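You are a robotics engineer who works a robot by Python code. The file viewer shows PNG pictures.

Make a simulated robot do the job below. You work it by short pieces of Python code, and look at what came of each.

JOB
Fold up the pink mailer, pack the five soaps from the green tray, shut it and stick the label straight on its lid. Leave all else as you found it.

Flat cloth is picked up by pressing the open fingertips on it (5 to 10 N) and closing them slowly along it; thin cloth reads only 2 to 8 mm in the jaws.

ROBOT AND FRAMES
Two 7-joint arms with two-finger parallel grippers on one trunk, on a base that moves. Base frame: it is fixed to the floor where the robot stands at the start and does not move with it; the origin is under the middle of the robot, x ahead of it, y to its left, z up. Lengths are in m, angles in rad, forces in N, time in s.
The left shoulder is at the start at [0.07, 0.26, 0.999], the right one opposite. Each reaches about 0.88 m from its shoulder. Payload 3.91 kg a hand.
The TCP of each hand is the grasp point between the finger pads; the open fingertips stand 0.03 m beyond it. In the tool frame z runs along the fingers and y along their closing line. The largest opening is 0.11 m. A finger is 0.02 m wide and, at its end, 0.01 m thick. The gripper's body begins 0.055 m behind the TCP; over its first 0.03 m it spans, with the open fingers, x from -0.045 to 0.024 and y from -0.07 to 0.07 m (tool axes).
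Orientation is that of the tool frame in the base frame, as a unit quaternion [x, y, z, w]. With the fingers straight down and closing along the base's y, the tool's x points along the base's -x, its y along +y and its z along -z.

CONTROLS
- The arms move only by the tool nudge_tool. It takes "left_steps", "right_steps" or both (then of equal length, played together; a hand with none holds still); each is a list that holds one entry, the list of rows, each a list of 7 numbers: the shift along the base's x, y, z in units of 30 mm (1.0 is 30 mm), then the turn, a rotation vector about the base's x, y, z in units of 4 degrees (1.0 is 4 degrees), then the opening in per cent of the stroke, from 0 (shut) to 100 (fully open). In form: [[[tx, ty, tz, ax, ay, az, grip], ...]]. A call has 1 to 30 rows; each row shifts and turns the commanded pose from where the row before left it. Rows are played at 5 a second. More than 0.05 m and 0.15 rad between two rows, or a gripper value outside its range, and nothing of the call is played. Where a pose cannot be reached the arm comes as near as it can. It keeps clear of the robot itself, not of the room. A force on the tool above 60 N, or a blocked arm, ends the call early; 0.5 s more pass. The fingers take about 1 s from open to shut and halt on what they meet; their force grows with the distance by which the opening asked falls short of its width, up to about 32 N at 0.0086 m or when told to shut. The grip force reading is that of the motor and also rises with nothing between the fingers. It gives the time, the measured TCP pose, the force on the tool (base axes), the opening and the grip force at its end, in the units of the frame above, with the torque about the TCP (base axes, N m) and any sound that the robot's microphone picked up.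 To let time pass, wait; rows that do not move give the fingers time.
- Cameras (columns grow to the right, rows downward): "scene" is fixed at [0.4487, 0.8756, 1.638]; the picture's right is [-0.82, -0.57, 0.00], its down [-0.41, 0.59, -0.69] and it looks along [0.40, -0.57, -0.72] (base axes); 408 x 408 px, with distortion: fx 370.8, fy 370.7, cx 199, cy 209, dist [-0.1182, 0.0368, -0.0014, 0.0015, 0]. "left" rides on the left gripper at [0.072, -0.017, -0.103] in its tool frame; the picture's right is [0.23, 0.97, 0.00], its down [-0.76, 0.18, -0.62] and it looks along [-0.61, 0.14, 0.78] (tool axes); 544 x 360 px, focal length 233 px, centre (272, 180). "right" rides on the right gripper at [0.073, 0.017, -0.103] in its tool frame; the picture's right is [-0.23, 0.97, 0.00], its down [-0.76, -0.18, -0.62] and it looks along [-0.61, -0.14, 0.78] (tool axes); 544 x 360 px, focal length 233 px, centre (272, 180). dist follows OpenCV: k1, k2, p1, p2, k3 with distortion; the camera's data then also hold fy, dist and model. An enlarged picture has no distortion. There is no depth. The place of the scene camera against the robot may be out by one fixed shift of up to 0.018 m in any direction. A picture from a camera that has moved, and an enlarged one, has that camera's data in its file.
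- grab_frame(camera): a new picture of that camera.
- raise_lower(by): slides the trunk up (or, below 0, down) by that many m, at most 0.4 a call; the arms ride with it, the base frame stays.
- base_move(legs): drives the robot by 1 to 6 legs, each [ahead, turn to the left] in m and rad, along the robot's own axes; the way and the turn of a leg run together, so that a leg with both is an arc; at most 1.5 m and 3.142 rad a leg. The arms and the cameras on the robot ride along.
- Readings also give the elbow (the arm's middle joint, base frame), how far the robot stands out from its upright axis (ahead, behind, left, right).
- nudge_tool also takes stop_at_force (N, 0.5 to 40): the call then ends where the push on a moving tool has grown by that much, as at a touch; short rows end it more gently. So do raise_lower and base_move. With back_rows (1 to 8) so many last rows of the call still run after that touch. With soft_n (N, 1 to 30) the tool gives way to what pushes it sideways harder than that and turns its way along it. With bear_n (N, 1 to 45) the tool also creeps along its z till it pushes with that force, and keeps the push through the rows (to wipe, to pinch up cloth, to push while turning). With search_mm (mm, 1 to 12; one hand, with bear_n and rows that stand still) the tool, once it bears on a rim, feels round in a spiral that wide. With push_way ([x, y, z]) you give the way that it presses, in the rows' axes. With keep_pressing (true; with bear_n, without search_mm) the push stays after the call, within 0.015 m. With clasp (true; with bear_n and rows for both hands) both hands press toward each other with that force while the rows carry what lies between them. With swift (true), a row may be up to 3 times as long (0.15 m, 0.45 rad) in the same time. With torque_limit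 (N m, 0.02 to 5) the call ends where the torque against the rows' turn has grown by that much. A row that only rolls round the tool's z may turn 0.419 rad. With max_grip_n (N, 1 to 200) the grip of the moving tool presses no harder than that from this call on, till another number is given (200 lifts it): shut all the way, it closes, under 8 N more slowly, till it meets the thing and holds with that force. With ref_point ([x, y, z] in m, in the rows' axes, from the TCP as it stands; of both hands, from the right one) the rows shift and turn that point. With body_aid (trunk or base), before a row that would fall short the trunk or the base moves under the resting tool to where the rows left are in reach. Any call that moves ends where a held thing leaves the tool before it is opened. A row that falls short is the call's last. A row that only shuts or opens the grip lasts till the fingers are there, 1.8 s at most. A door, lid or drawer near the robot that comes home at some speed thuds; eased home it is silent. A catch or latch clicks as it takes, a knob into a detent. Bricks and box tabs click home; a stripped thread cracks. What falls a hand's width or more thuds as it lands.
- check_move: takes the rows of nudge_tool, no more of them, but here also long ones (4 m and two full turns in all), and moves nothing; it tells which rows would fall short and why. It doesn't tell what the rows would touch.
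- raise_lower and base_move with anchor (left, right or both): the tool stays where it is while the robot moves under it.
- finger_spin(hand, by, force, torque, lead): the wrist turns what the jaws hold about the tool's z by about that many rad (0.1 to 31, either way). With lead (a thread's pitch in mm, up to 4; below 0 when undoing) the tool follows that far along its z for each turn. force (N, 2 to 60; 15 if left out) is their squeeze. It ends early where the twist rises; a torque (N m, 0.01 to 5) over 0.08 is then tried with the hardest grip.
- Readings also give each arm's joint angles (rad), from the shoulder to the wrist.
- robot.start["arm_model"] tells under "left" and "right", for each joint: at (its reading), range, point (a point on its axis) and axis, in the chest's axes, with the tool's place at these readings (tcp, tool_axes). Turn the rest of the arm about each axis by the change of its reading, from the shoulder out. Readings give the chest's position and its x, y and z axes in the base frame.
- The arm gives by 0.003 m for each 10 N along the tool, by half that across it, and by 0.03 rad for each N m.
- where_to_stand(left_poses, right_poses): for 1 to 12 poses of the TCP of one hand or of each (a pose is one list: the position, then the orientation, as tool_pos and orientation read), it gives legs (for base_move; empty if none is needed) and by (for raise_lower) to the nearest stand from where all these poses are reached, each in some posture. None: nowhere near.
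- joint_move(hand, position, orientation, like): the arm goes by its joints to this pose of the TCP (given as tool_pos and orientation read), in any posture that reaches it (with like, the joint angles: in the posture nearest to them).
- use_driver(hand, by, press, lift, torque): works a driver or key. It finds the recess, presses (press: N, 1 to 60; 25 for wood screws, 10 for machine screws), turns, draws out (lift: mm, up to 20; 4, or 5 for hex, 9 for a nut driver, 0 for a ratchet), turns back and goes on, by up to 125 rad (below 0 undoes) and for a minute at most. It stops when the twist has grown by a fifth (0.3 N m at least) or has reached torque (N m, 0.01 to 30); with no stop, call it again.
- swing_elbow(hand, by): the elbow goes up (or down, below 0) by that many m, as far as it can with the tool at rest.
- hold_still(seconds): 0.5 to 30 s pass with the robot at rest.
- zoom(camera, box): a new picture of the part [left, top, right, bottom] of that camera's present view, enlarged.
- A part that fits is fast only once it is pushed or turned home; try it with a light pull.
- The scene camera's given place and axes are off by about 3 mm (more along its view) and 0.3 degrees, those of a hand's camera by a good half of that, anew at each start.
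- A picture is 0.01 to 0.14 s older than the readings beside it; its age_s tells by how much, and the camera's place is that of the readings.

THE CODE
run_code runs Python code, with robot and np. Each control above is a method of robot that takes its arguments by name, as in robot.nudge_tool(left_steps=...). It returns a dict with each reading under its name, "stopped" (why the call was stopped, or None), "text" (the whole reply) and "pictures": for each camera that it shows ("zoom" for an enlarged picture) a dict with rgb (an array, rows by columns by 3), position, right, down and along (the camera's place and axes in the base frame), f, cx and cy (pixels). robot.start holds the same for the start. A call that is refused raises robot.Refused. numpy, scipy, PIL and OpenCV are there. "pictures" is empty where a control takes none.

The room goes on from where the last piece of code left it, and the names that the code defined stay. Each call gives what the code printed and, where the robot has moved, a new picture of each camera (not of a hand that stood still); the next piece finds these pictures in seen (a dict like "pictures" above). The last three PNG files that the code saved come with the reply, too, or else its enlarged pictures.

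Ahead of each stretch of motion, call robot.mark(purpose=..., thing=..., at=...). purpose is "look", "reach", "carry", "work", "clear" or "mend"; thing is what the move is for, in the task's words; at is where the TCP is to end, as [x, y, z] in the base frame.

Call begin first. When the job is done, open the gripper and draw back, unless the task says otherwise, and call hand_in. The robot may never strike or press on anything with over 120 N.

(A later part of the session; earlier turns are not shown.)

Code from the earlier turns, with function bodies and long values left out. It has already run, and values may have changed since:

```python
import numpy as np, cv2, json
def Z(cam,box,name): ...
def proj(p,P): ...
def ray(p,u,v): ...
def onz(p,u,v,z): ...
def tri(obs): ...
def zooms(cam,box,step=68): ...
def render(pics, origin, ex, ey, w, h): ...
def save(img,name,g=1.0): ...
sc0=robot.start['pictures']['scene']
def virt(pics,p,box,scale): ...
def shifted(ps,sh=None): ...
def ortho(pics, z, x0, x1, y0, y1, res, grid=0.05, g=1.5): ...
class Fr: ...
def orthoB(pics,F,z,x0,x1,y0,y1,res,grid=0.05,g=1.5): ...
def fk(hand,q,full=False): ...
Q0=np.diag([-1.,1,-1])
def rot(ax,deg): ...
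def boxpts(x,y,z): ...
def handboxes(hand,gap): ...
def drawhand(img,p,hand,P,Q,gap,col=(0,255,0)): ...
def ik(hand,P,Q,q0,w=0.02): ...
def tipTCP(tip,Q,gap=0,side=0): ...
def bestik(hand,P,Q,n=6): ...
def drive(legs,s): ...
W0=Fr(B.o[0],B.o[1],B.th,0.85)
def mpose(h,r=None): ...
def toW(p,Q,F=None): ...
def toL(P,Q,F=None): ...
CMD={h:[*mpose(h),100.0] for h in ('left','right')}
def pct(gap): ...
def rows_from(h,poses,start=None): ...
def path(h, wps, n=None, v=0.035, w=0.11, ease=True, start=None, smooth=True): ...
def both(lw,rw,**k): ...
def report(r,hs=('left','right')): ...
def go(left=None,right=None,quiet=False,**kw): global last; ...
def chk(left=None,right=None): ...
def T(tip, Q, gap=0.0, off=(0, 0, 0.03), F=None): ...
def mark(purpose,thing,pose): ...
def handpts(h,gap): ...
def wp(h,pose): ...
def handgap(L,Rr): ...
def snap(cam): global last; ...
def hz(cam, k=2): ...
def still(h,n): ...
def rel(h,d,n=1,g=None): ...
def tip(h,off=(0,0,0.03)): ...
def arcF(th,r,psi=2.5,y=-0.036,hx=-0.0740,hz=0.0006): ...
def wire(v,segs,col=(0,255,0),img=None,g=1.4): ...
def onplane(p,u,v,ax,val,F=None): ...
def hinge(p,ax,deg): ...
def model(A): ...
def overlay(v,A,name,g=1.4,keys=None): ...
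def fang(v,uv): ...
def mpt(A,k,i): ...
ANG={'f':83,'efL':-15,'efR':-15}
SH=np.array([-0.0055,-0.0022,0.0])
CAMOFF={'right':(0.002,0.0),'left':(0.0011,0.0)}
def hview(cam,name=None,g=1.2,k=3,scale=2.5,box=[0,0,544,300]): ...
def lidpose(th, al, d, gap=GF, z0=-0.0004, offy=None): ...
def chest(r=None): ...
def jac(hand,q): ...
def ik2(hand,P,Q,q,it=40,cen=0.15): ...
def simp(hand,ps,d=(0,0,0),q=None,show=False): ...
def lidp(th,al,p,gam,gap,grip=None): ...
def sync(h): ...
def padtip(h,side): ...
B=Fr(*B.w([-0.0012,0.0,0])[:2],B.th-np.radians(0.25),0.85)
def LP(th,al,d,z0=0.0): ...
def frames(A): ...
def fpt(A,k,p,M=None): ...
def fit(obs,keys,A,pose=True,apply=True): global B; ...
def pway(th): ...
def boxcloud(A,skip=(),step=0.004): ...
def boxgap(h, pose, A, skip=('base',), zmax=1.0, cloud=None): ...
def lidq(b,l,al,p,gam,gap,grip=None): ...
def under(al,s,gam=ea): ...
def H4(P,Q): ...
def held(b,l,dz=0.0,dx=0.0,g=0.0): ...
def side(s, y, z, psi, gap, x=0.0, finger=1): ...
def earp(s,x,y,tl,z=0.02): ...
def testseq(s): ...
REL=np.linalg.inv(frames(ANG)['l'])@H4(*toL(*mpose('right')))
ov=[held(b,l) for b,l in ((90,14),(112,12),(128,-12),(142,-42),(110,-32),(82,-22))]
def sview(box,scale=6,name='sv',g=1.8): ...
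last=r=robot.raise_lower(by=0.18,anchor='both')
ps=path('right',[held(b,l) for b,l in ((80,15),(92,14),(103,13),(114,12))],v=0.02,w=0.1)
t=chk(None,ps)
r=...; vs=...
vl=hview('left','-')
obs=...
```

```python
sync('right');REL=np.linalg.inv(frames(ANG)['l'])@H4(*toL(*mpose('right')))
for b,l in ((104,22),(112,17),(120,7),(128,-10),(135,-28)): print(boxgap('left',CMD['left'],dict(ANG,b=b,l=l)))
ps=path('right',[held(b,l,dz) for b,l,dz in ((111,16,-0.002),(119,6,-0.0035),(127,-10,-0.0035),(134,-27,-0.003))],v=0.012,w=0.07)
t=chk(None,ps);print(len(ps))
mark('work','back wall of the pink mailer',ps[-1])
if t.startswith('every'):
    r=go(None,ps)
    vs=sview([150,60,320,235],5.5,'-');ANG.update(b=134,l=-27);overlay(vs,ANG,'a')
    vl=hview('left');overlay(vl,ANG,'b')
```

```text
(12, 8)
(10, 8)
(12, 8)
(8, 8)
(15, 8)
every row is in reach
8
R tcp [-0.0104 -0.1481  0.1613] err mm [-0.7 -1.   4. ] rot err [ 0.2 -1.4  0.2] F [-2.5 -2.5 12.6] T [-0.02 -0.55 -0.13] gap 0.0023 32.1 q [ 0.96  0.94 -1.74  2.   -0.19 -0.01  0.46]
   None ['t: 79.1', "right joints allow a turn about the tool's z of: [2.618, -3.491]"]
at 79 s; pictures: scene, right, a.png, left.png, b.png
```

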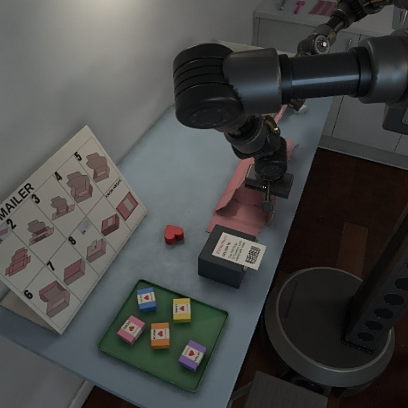

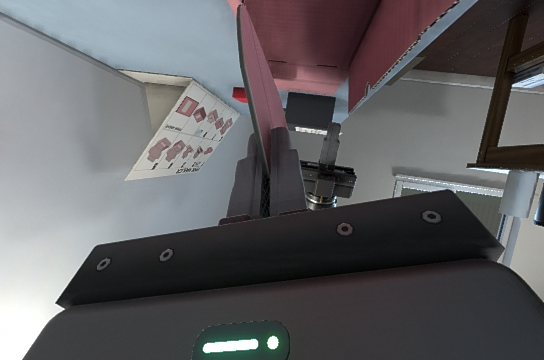

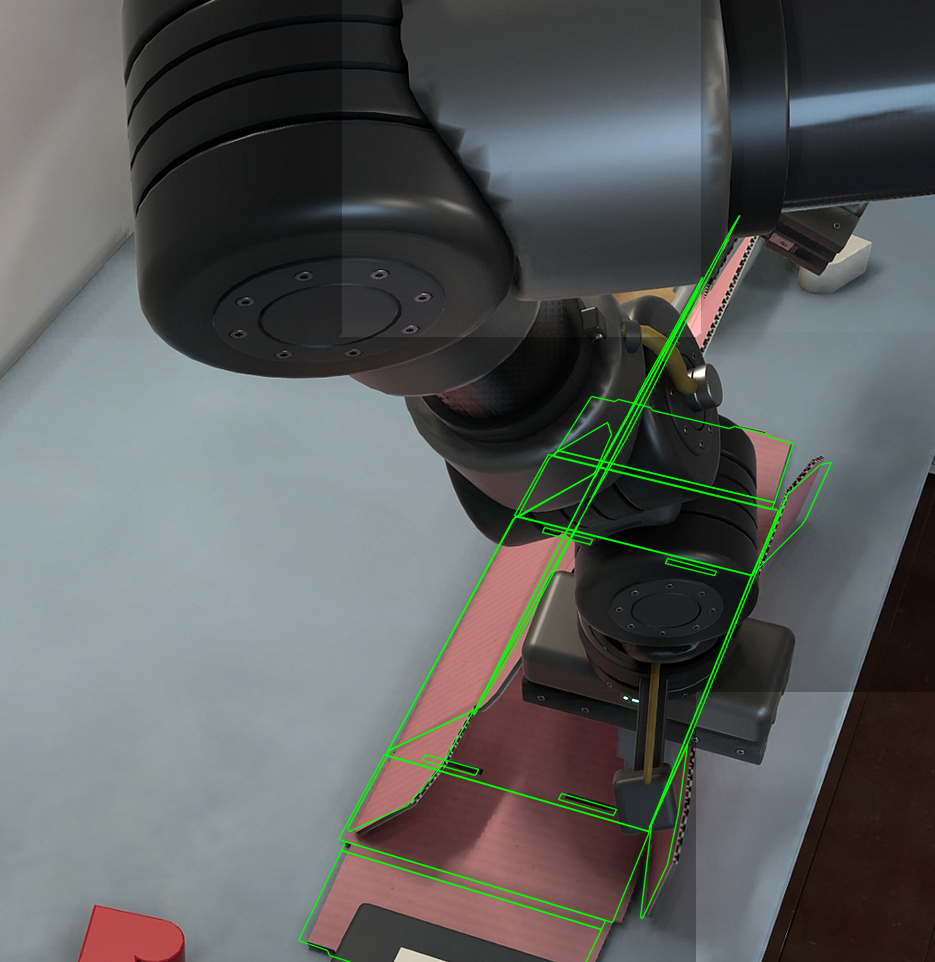

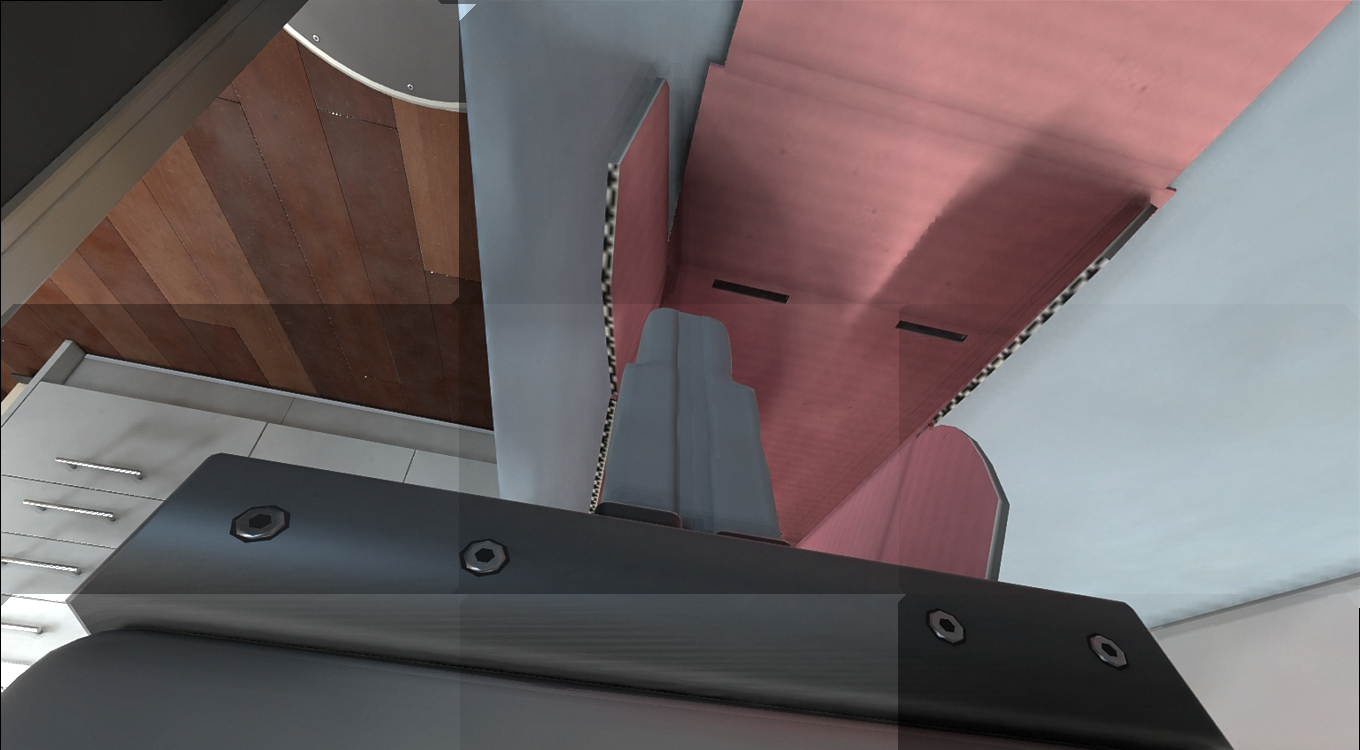

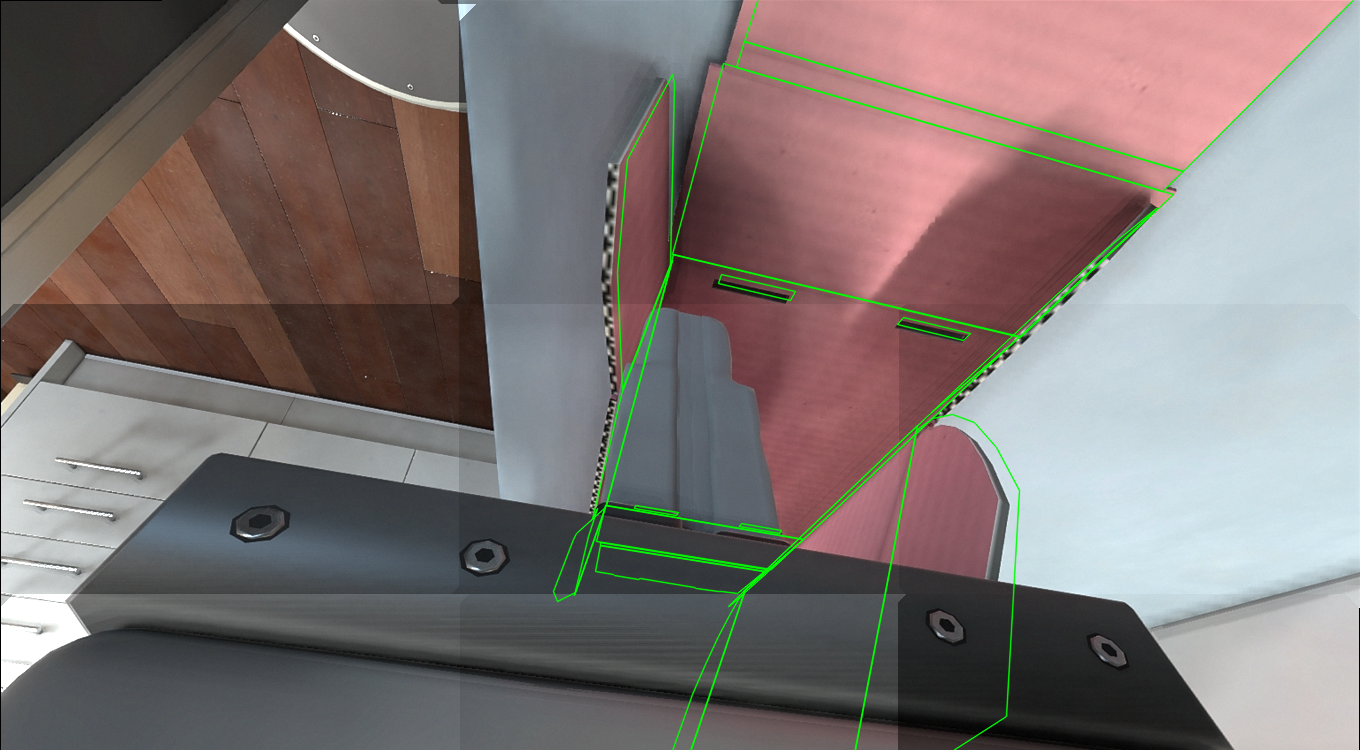

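```python
ps=path('right',[held(b,l,dz) for b,l,dz in ((138,-38,-0.004),(142,-50,-0.005))],v=0.008,w=0.06)
t=chk(None,ps);print(len(ps))
mark('work','back wall of the pink mailer',ps[-1])
if t.startswith('every'):
    r=go(None,ps+ps[-1:]*5)
    vs=sview([150,60,320,235],5.5,'-');ANG.update(b=141,l=-47);overlay(vs,ANG,'a')
    vl=hview('left');overlay(vl,ANG,'b')
```

```text
every row is in reach
6
R tcp [ 0.0133 -0.1487  0.1588] err mm [-0.6 -1.6  4.7] rot err [ 0.3 -0.7  0.3] F [-1.  -3.8 16.3] T [-0.08 -0.25  0.02] gap 0.0022 32.2 q [ 1.05  0.86 -1.72  1.85 -0.38  0.19  0.74]
   None ['t: 81.3', "right joints allow a turn about the tool's z of: [2.269, -3.84]"]
at 82 s; pictures: scene, right, a.png, left.png, b.png
```

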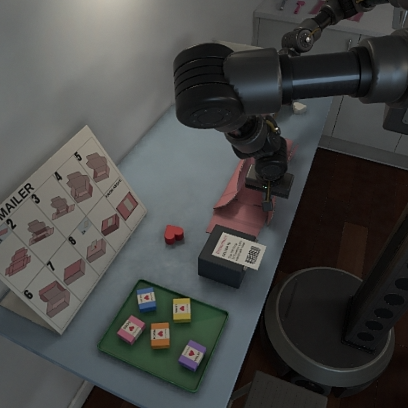

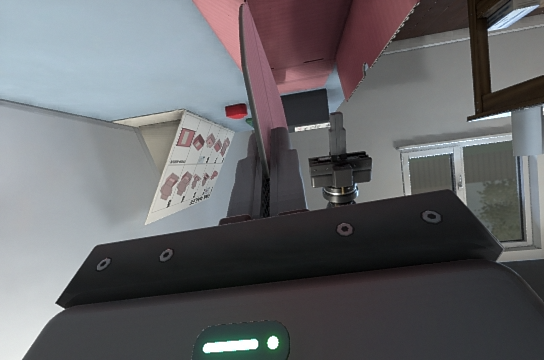

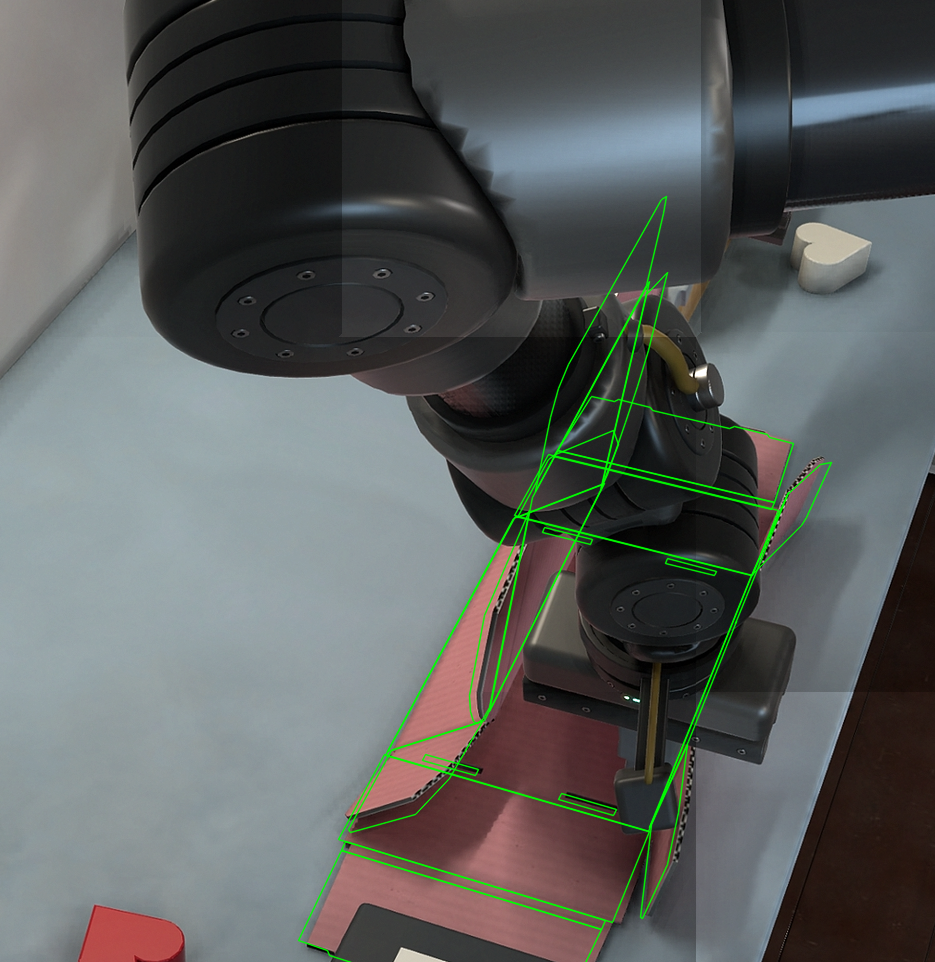

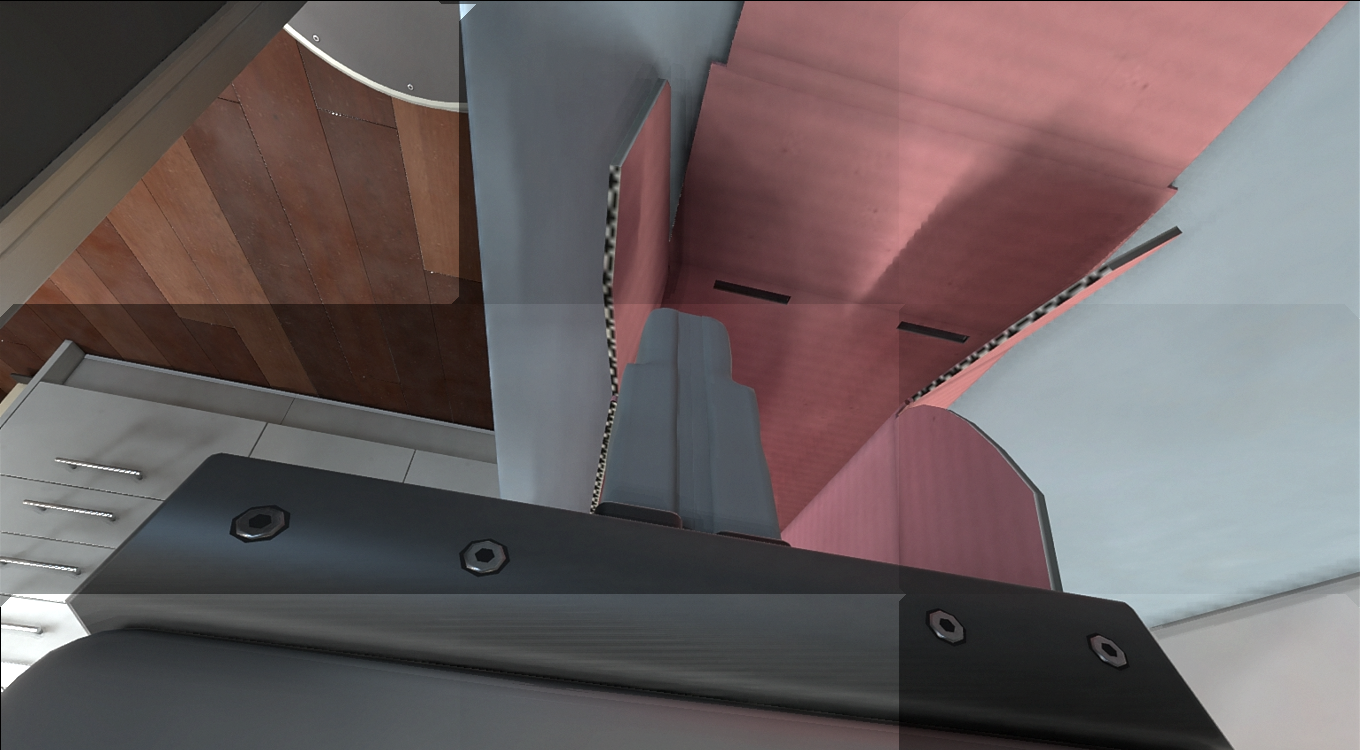

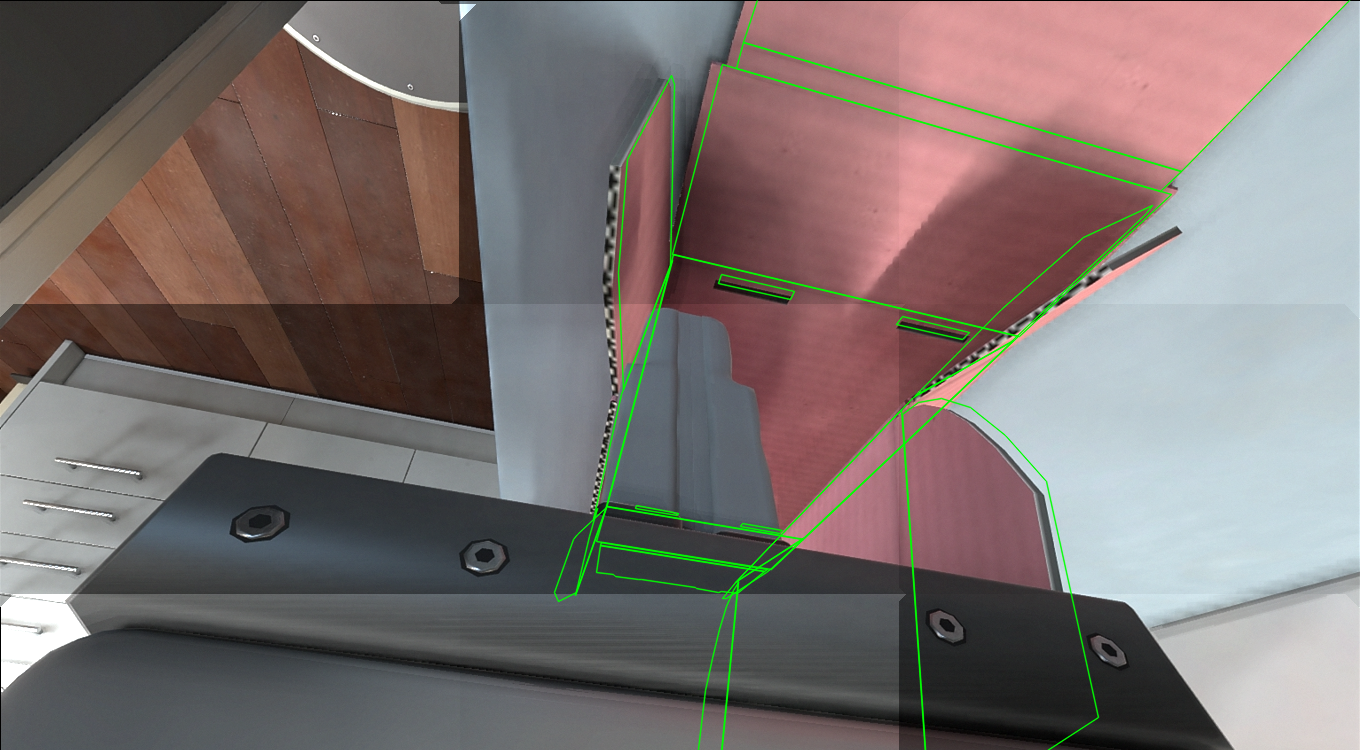

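```python
print(W0.l(B.o),np.degrees(B.th-W0.th))
def shift(p,d): return (p[0]+B.R@np.array(d,float),p[1],p[2])
dr=np.array([0.052,-0.015,0])
ps=path('right',[held(128,-45,-0.001),held(110,-37,0.001),shift(held(94,-29,0.0012),dr*0.25),shift(held(80,-22,0.001),dr)],v=0.018,w=0.08)
print(len(ps),simp('right',ps)[:2]);t=chk(None,ps)
mark('work','back wall of the pink mailer',ps[-1])
if t.startswith('every'):
    r=go(None,ps)
    B=Fr(*B.w(dr)[:2],B.th,0.85);ANG.update(b=80,l=-22,ebL=-8,ebR=-8)
    vs=sview([150,60,320,235],5.5,'-');overlay(vs,ANG,'a')
    vl=hview('left');overlay(vl,ANG,'b')
```

```text
[-0.02225305 -0.00015108  0.        ] 0.4736393834269073
13 (np.float64(0.0), np.float64(0.449))
every row is in reach
R tcp [ 0.1974 -0.1606  0.1666] err mm [-0.3  1.5 -2.5] rot err [ 0.2 -0.1  0.3] F [-0.7 -0.9 -0.6] T [-0.02 -0.01  0.01] gap 0.002 32.0 q [ 1.26  0.2  -2.11  0.44 -0.59  1.43  1.07]
   None ['t: 85.4', "right joints allow a turn about the tool's z of: [1.92, -5.236]"]
at 85 s; pictures: scene, right, a.png, left.png, b.png
```

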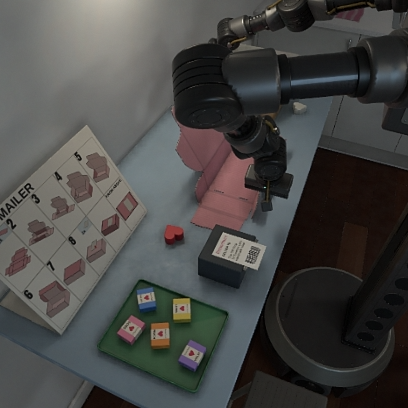

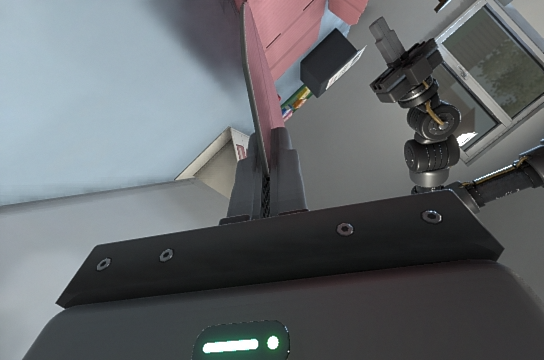

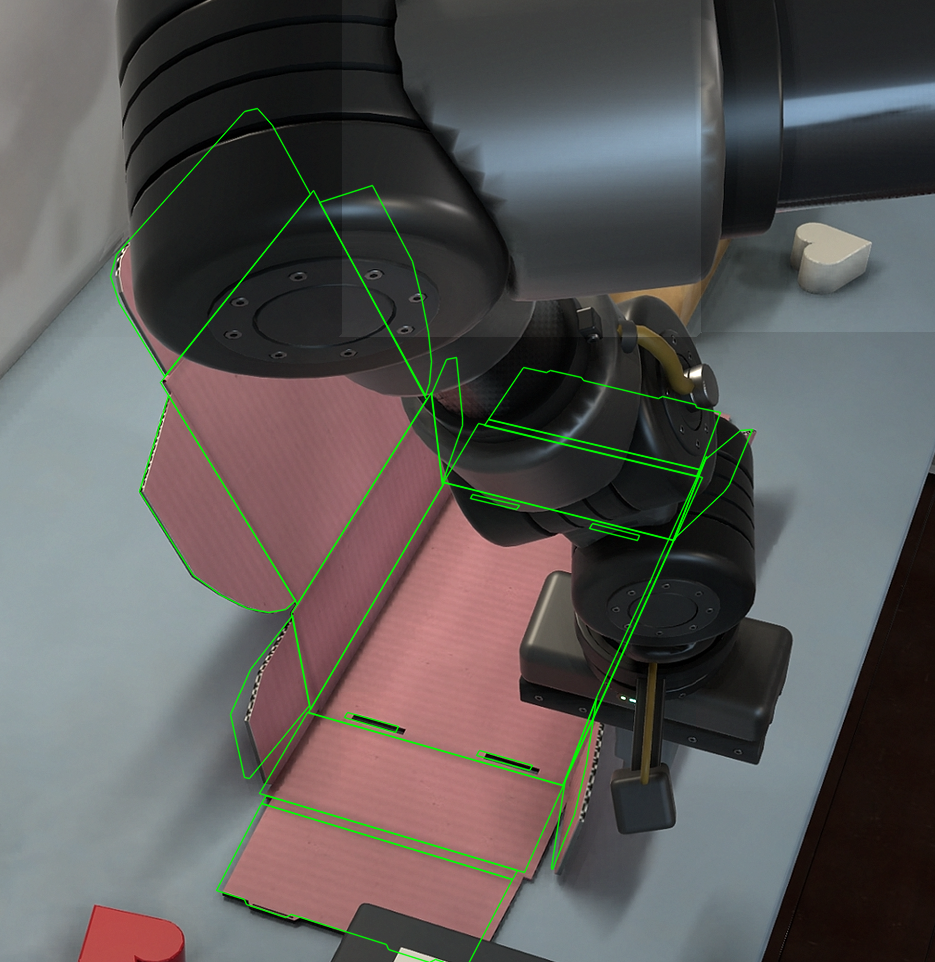

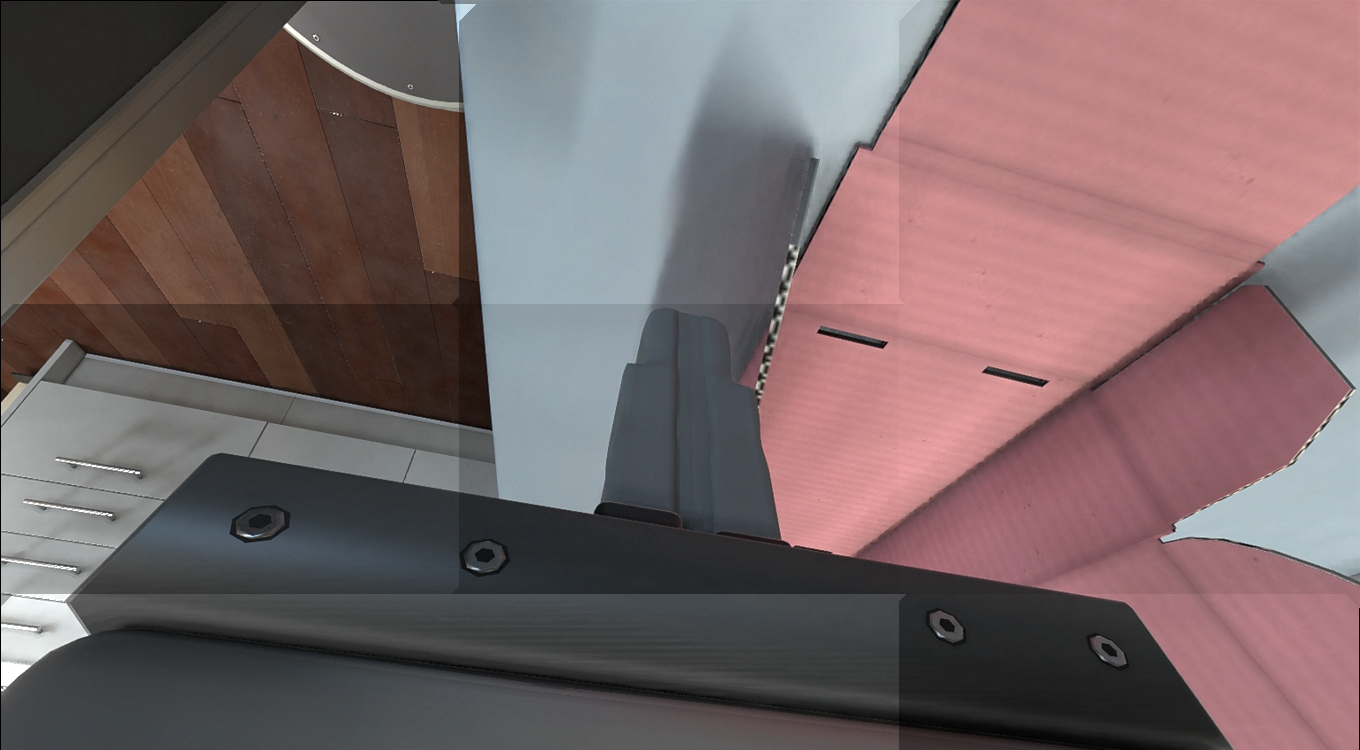

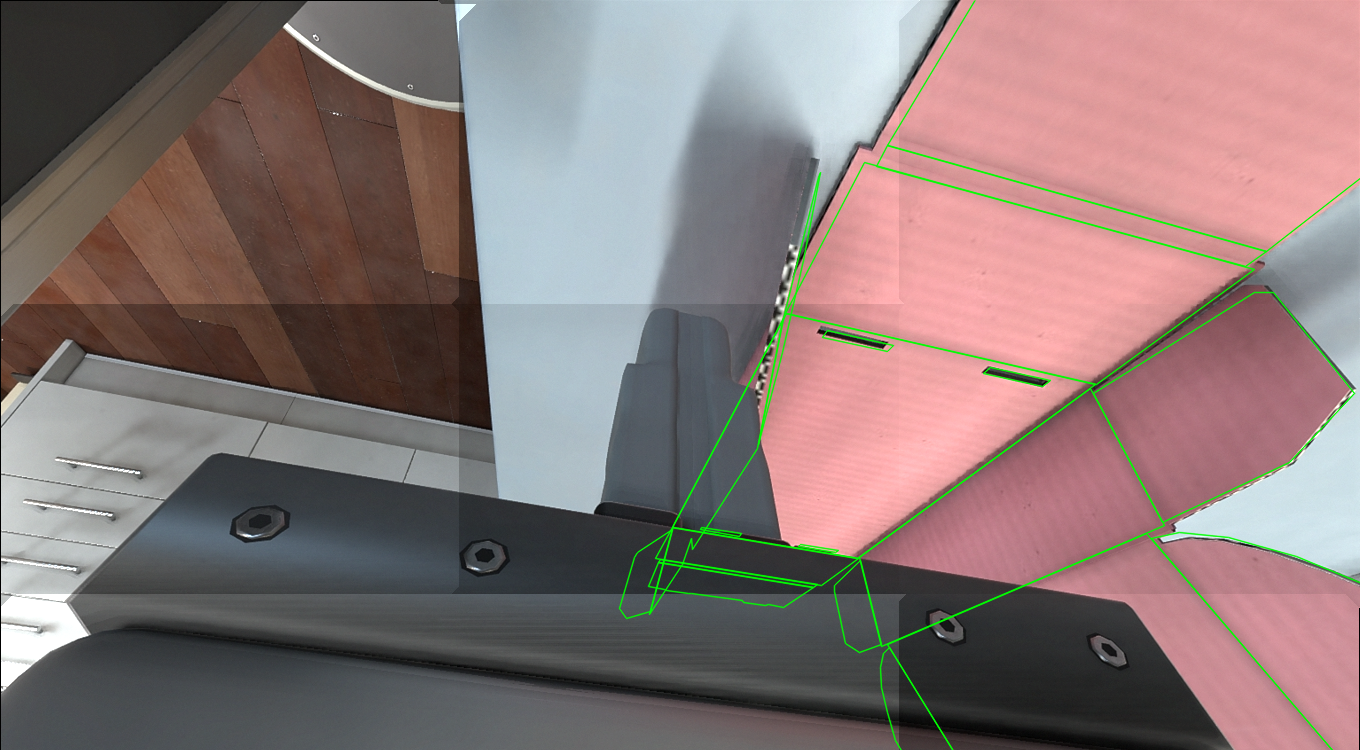

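```python
obs=[(vs,(378,725),'base',(0.039,0.1087)),(vs,(511,763),'base',(-0.039,0.1087)),(vs,(223,893),'base',(0.068,0.2575)),
(vl,(852,337),'base',(-0.039,0.1087)),(vl,(1015,376),'base',(0.039,0.1087)),(vl,(859,146),'base',(-0.075,0.184)),(vl,(1352,389),'ebL',(0.1255,0.181)),(vs,(247,718),'ebL',(0.1255,0.181)),(vs,(142,491),'dL',(0.2595,0.163)),(vl,(793,246),'efL',(-0.1255,0.181)),(vs,(583,821),'efL',(-0.1255,0.181)),(vl,(1173,527),'b',(0.1425,0.112)),(vs,(294,613),'b',(0.1425,0.112))]
fit(obs,['b','l','efL','ebL'],ANG)
sync('right');P,Q,g=CMD['right']
QRh=rot('x',25)@rot('z',90)@Q0
HR=T([0.0,-0.035,0.011],QRh,0.06)
w0=[(P,Q,pct(0.012)),(P,Q,pct(0.028))]
W=[(P-Q[:,2]*0.062,Q,pct(0.03)),T([0.04,-0.17,0.135],rot('y',8)@rot('x',38)@rot('z',90)@Q0,0.05),T([0.0,-0.06,0.075],QRh,0.06),HR]
ps=w0+path('right',W,start=w0[-1])
cl=boxcloud(ANG,('base',));print([boxgap('right',p,ANG,cloud=cl)[0] for p in ps],simp('right',ps)[:2],[round(handgap(CMD['left'],p),2) for p in ps])
t=chk(None,ps)
if t.startswith('every'):
    mark('clear','dust flap of the pink mailer',ps[4]);r=go(None,ps[:2],quiet=True)
    mark('reach','base of the pink mailer (hold it down)',HR);r=go(None,ps[2:])
    vs=sview([150,60,320,235],5.5,'-');overlay(vs,ANG,'a')
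    vl=hview('left','-');overlay(vl,ANG,'b');vr=hview('right','-');overlay(vr,ANG,'c')
```

```text
pose [-5.11  2.75 -0.44] {'b': np.float64(75.5), 'l': np.float64(-15.8), 'efL': np.float64(-13.1), 'ebL': np.float64(-1.7)} res mm [-0.8  0.  -0.8  0.5 -1.7  0.1 -0.  -0.3 -1.2 -1.1 -0.   1.9 -2.7 -1.5
 -2.1  1.6  0.1  0.3 -0.6  0.  -0.6  0.  -2.4 -2.4 -2.   1.7]
[4, 12, 11, 20, 25, 11, 13, 33, 48, 55, 56, 55, 45, 40, 36, 34] (np.float64(0.0), np.float64(0.349)) [np.float64(0.35), np.float64(0.35), np.float64(0.36), np.float64(0.39), np.float64(0.4), np.float64(0.38), np.float64(0.36), np.float64(0.34), np.float64(0.33), np.float64(0.32), np.float64(0.28), np.float64(0.25), np.float64(0.22), np.float64(0.21), np.float64(0.2), np.float64(0.21)]
every row is in reach
R tcp [-0.0023 -0.0472  0.0382] err mm [-2.3  0.5  0. ] rot err [ 0.1  0.3 -0. ] F [-0.1  0.3  0.7] T [-0.01 -0.02  0.  ] gap 0.0604 0.1 q [ 1.1   0.35 -1.86  1.5  -0.7  -0.18  0.99]
   None ['t: 89.7', "right joints allow a turn about the tool's z of: [2.618, -4.363]"]
at 90 s; pictures: scene, right, a.png, b.png, c.png
```

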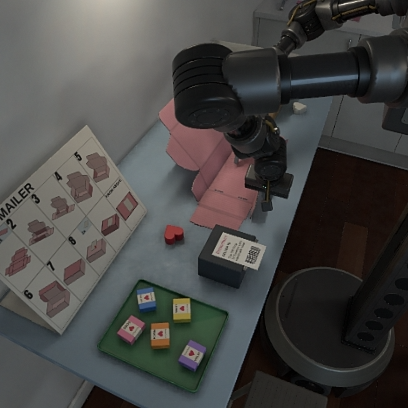

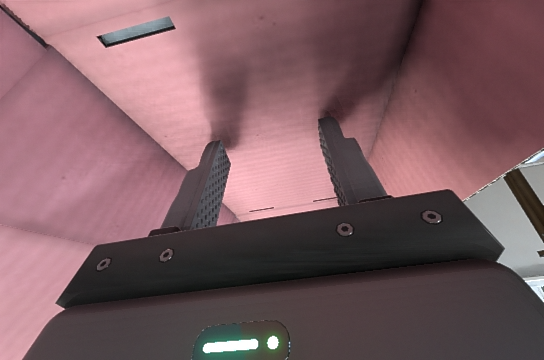

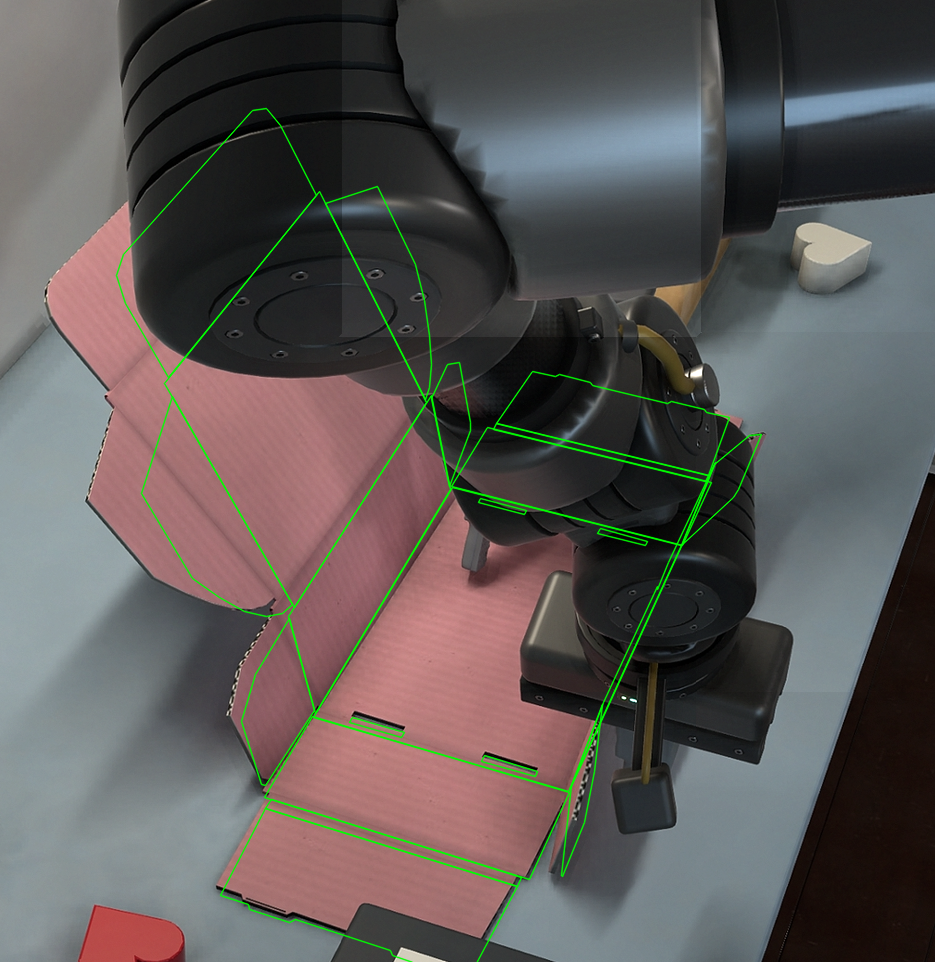

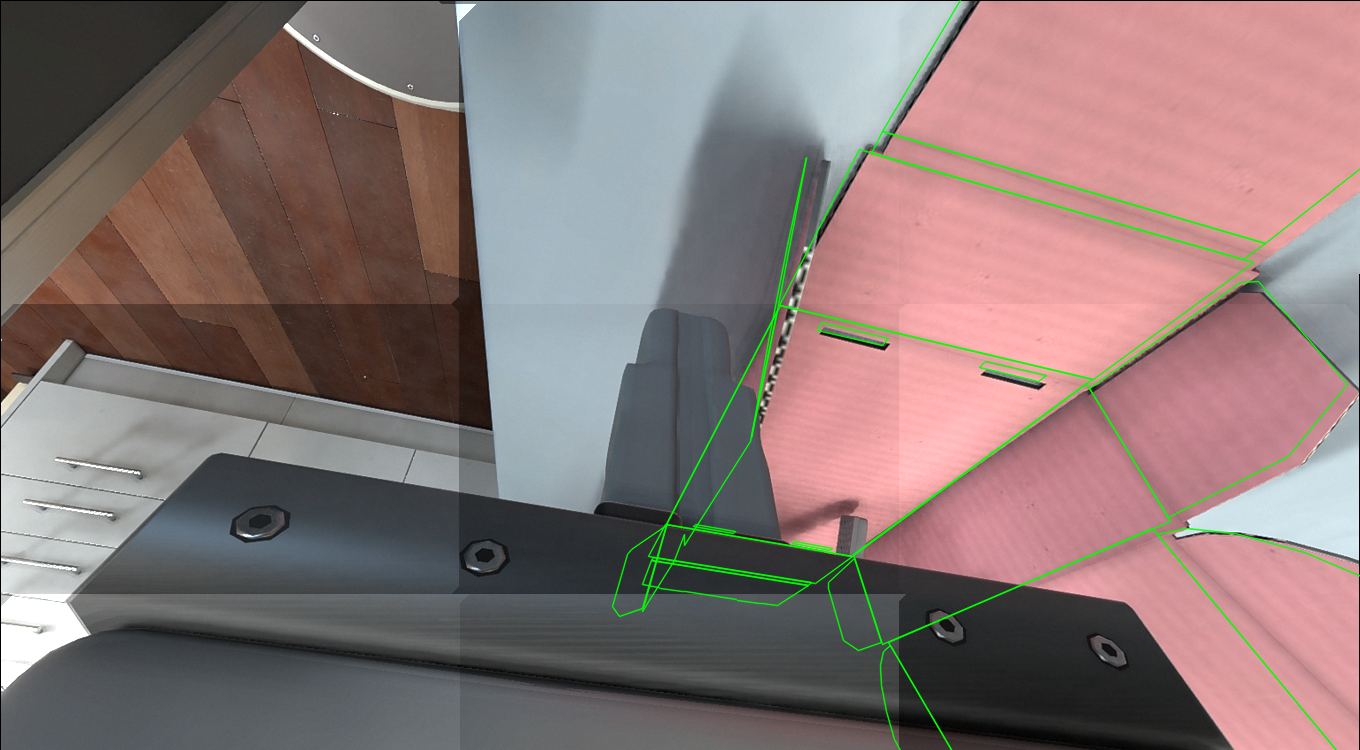

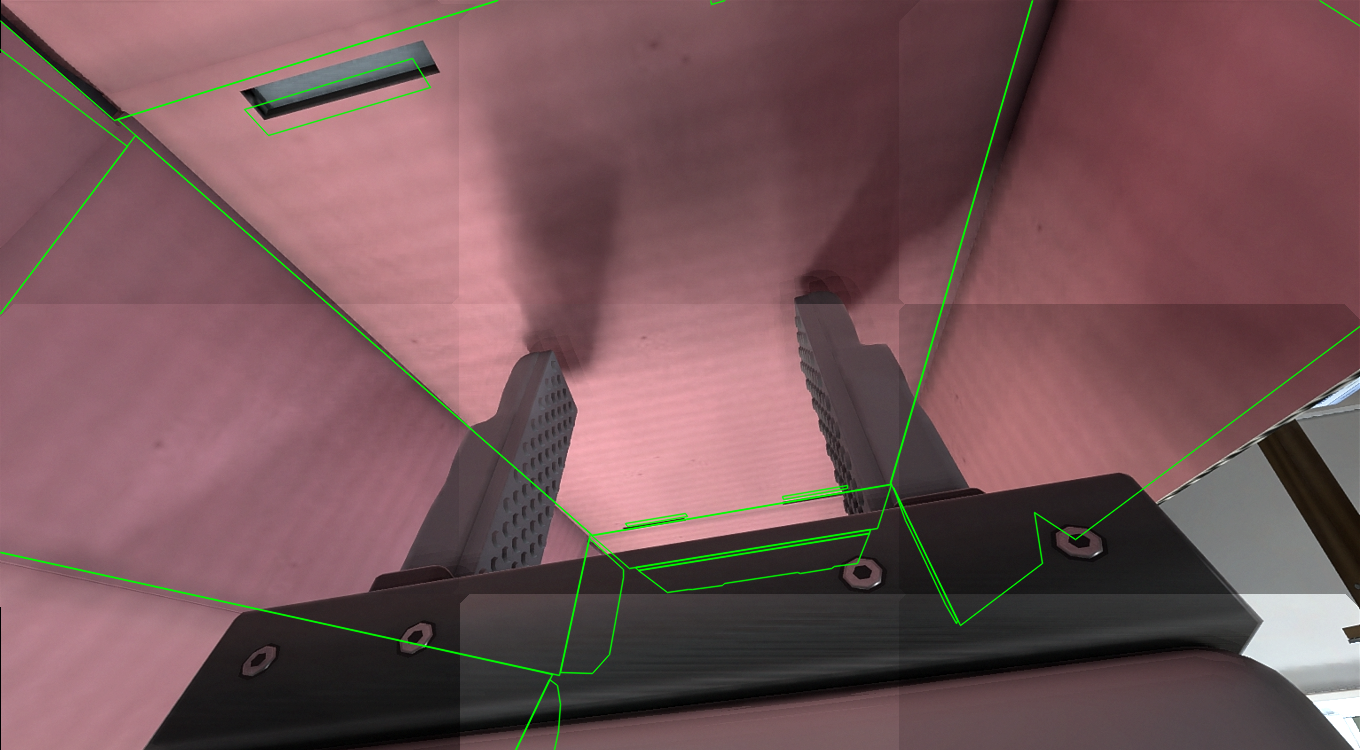

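```python
mark('work','base of the pink mailer (hold it down)',T([0,-0.035,0.006],QRh,0.06))
r=go(None,still('right',7),bear_n=20,push_way=[0,0,-1],keep_pressing=True);print(tip('right'))
vs=sview([140,60,320,235],5.5,'a');vl=hview('left','b');vr=hview('right','c')
```

```text
R tcp [-0.0007 -0.0482  0.034 ] err mm [-0.7 -0.5 -4.2] rot err [ 0.3  0.1 -0.1] F [-0.5 -2.9 19.9] T [-0.   -0.01  0.07] gap 0.0599 0.0 q [ 1.09  0.34 -1.85  1.48 -0.68 -0.18  0.98]
   None ['t: 91.3', "right joints allow a turn about the tool's z of: [2.793, -4.363]"]
[-0.00074697 -0.03537127  0.00687615]
at 91 s; pictures: scene, right, a.png, b.png, c.png
```

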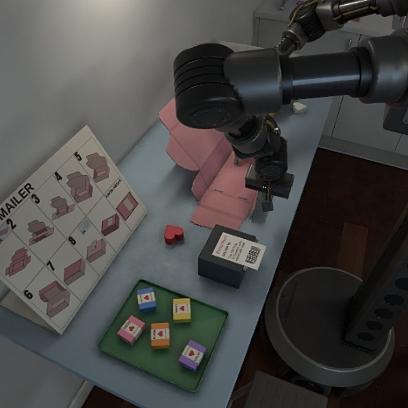

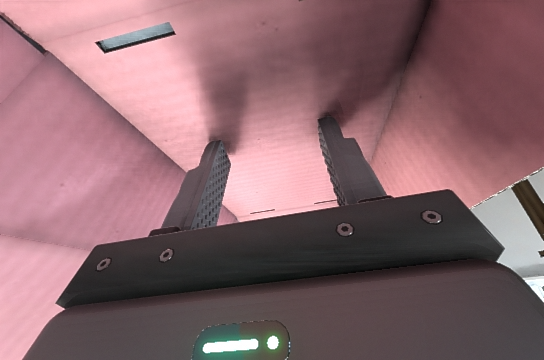

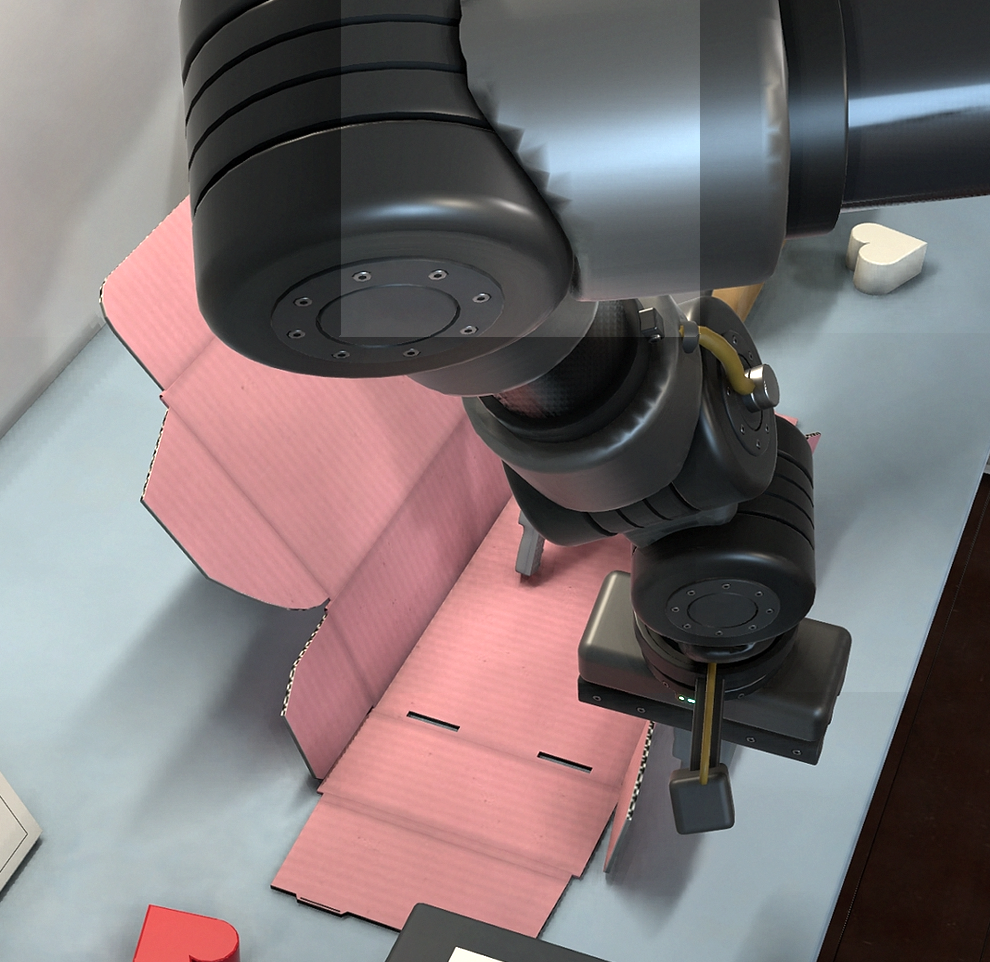

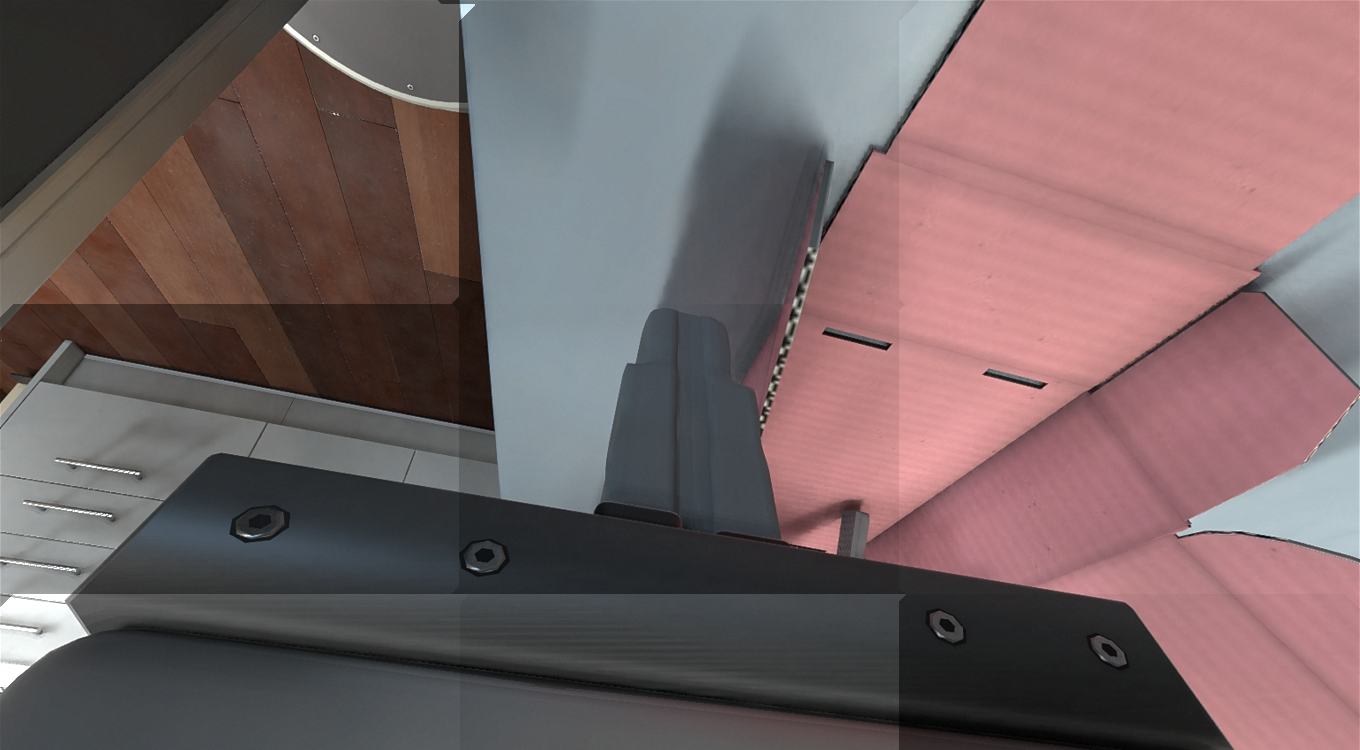

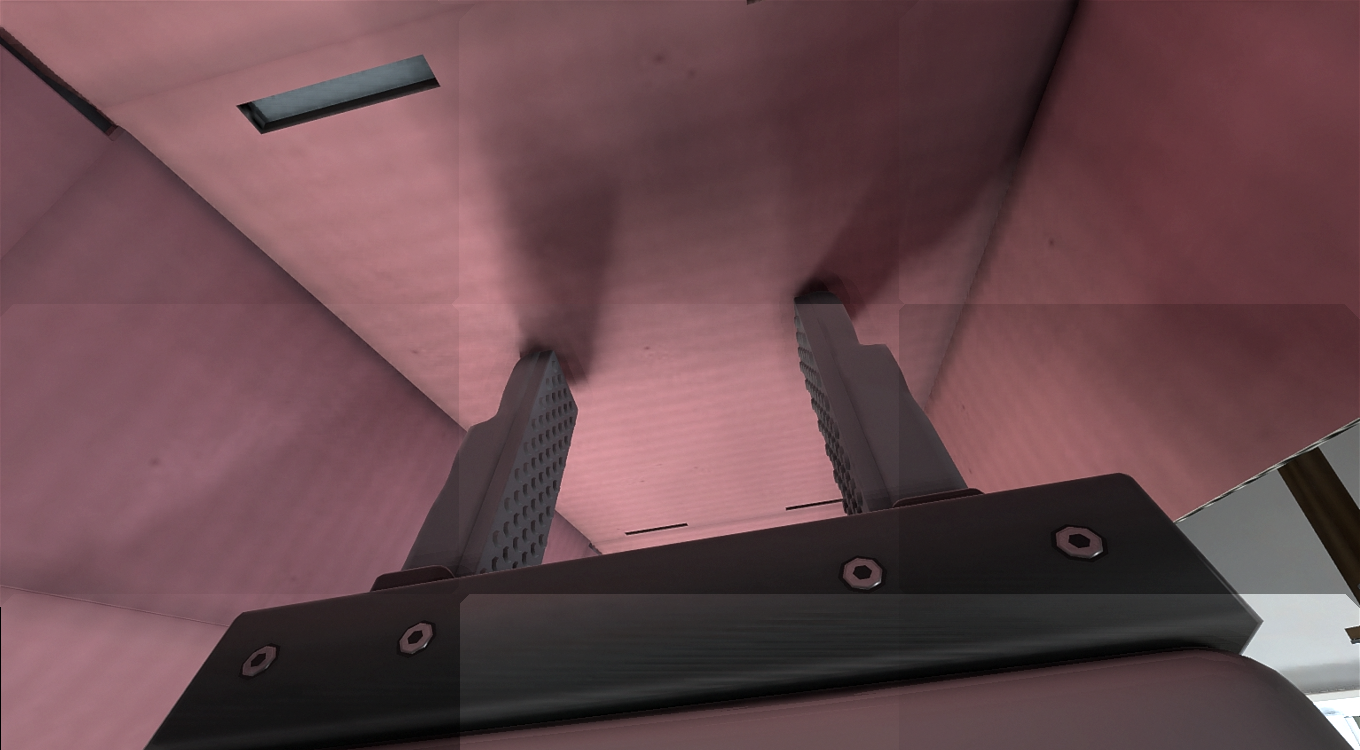

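```python
obs=[(vs,(433,721),'base',(0.039,0.1087)),(vs,(565,762),'base',(-0.039,0.1087)),(vs,(272,886),'base',(0.068,0.2575)),(vs,(318,792),'base',(0.075,0.184)),
(vl,(857,339),'base',(-0.039,0.1087)),(vl,(1015,379),'base',(0.039,0.1087)),(vl,(872,150),'base',(-0.075,0.184)),(vl,(1259,271),'base',(0.075,0.184)),(vs,(285,714),'ebL',(0.1255,0.181)),(vs,(143,501),'dL',(0.2595,0.163)),(vl,(812,248),'efL',(-0.1255,0.181)),(vs,(630,820),'efL',(-0.1255,0.181)),(vl,(1187,525),'b',(0.1425,0.112)),(vs,(328,613),'b',(0.1425,0.112)),(vl,(1304,462),'ebL',(0.138,0.157)),
(vr,(338,94),'base',(0.039,-0.1087)),(vr,(656,529),'base',(0.039,0.1087)),(vr,(815,504),'base',(-0.039,0.1087))]
fit(obs,['b','l','f','efL','ebL'],ANG)
overlay(vs,ANG,'a');overlay(vl,ANG,'b');overlay(vr,ANG,'c');print(W0.l(B.o),np.degrees(B.th-W0.th))
```

```text
pose [-0.14 -1.67 -0.89] {'b': np.float64(66.2), 'l': np.float64(-19.3), 'f': np.float64(79.8), 'efL': np.float64(-11.1), 'ebL': np.float64(-0.6)} res mm [-1.5  0.4 -1.4 -0.1 -1.   0.6 -1.  -0.7  0.  -0.9 -0.1 -1.5 -0.5  1.1
 -1.3 -0.1 -0.3  0.9 -0.1 -0.3 -0.6 -0.4 -0.6 -0.4 -1.  -2.1 -0.5 -0.7
 -1.2 -1.6  0.3  0.8 -0.3 -1.7  0.7 -1.8]
[ 0.0245955  -0.01368635  0.        ] -0.8544971260512134
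at 91 s; pictures: a.png, b.png, c.png
```

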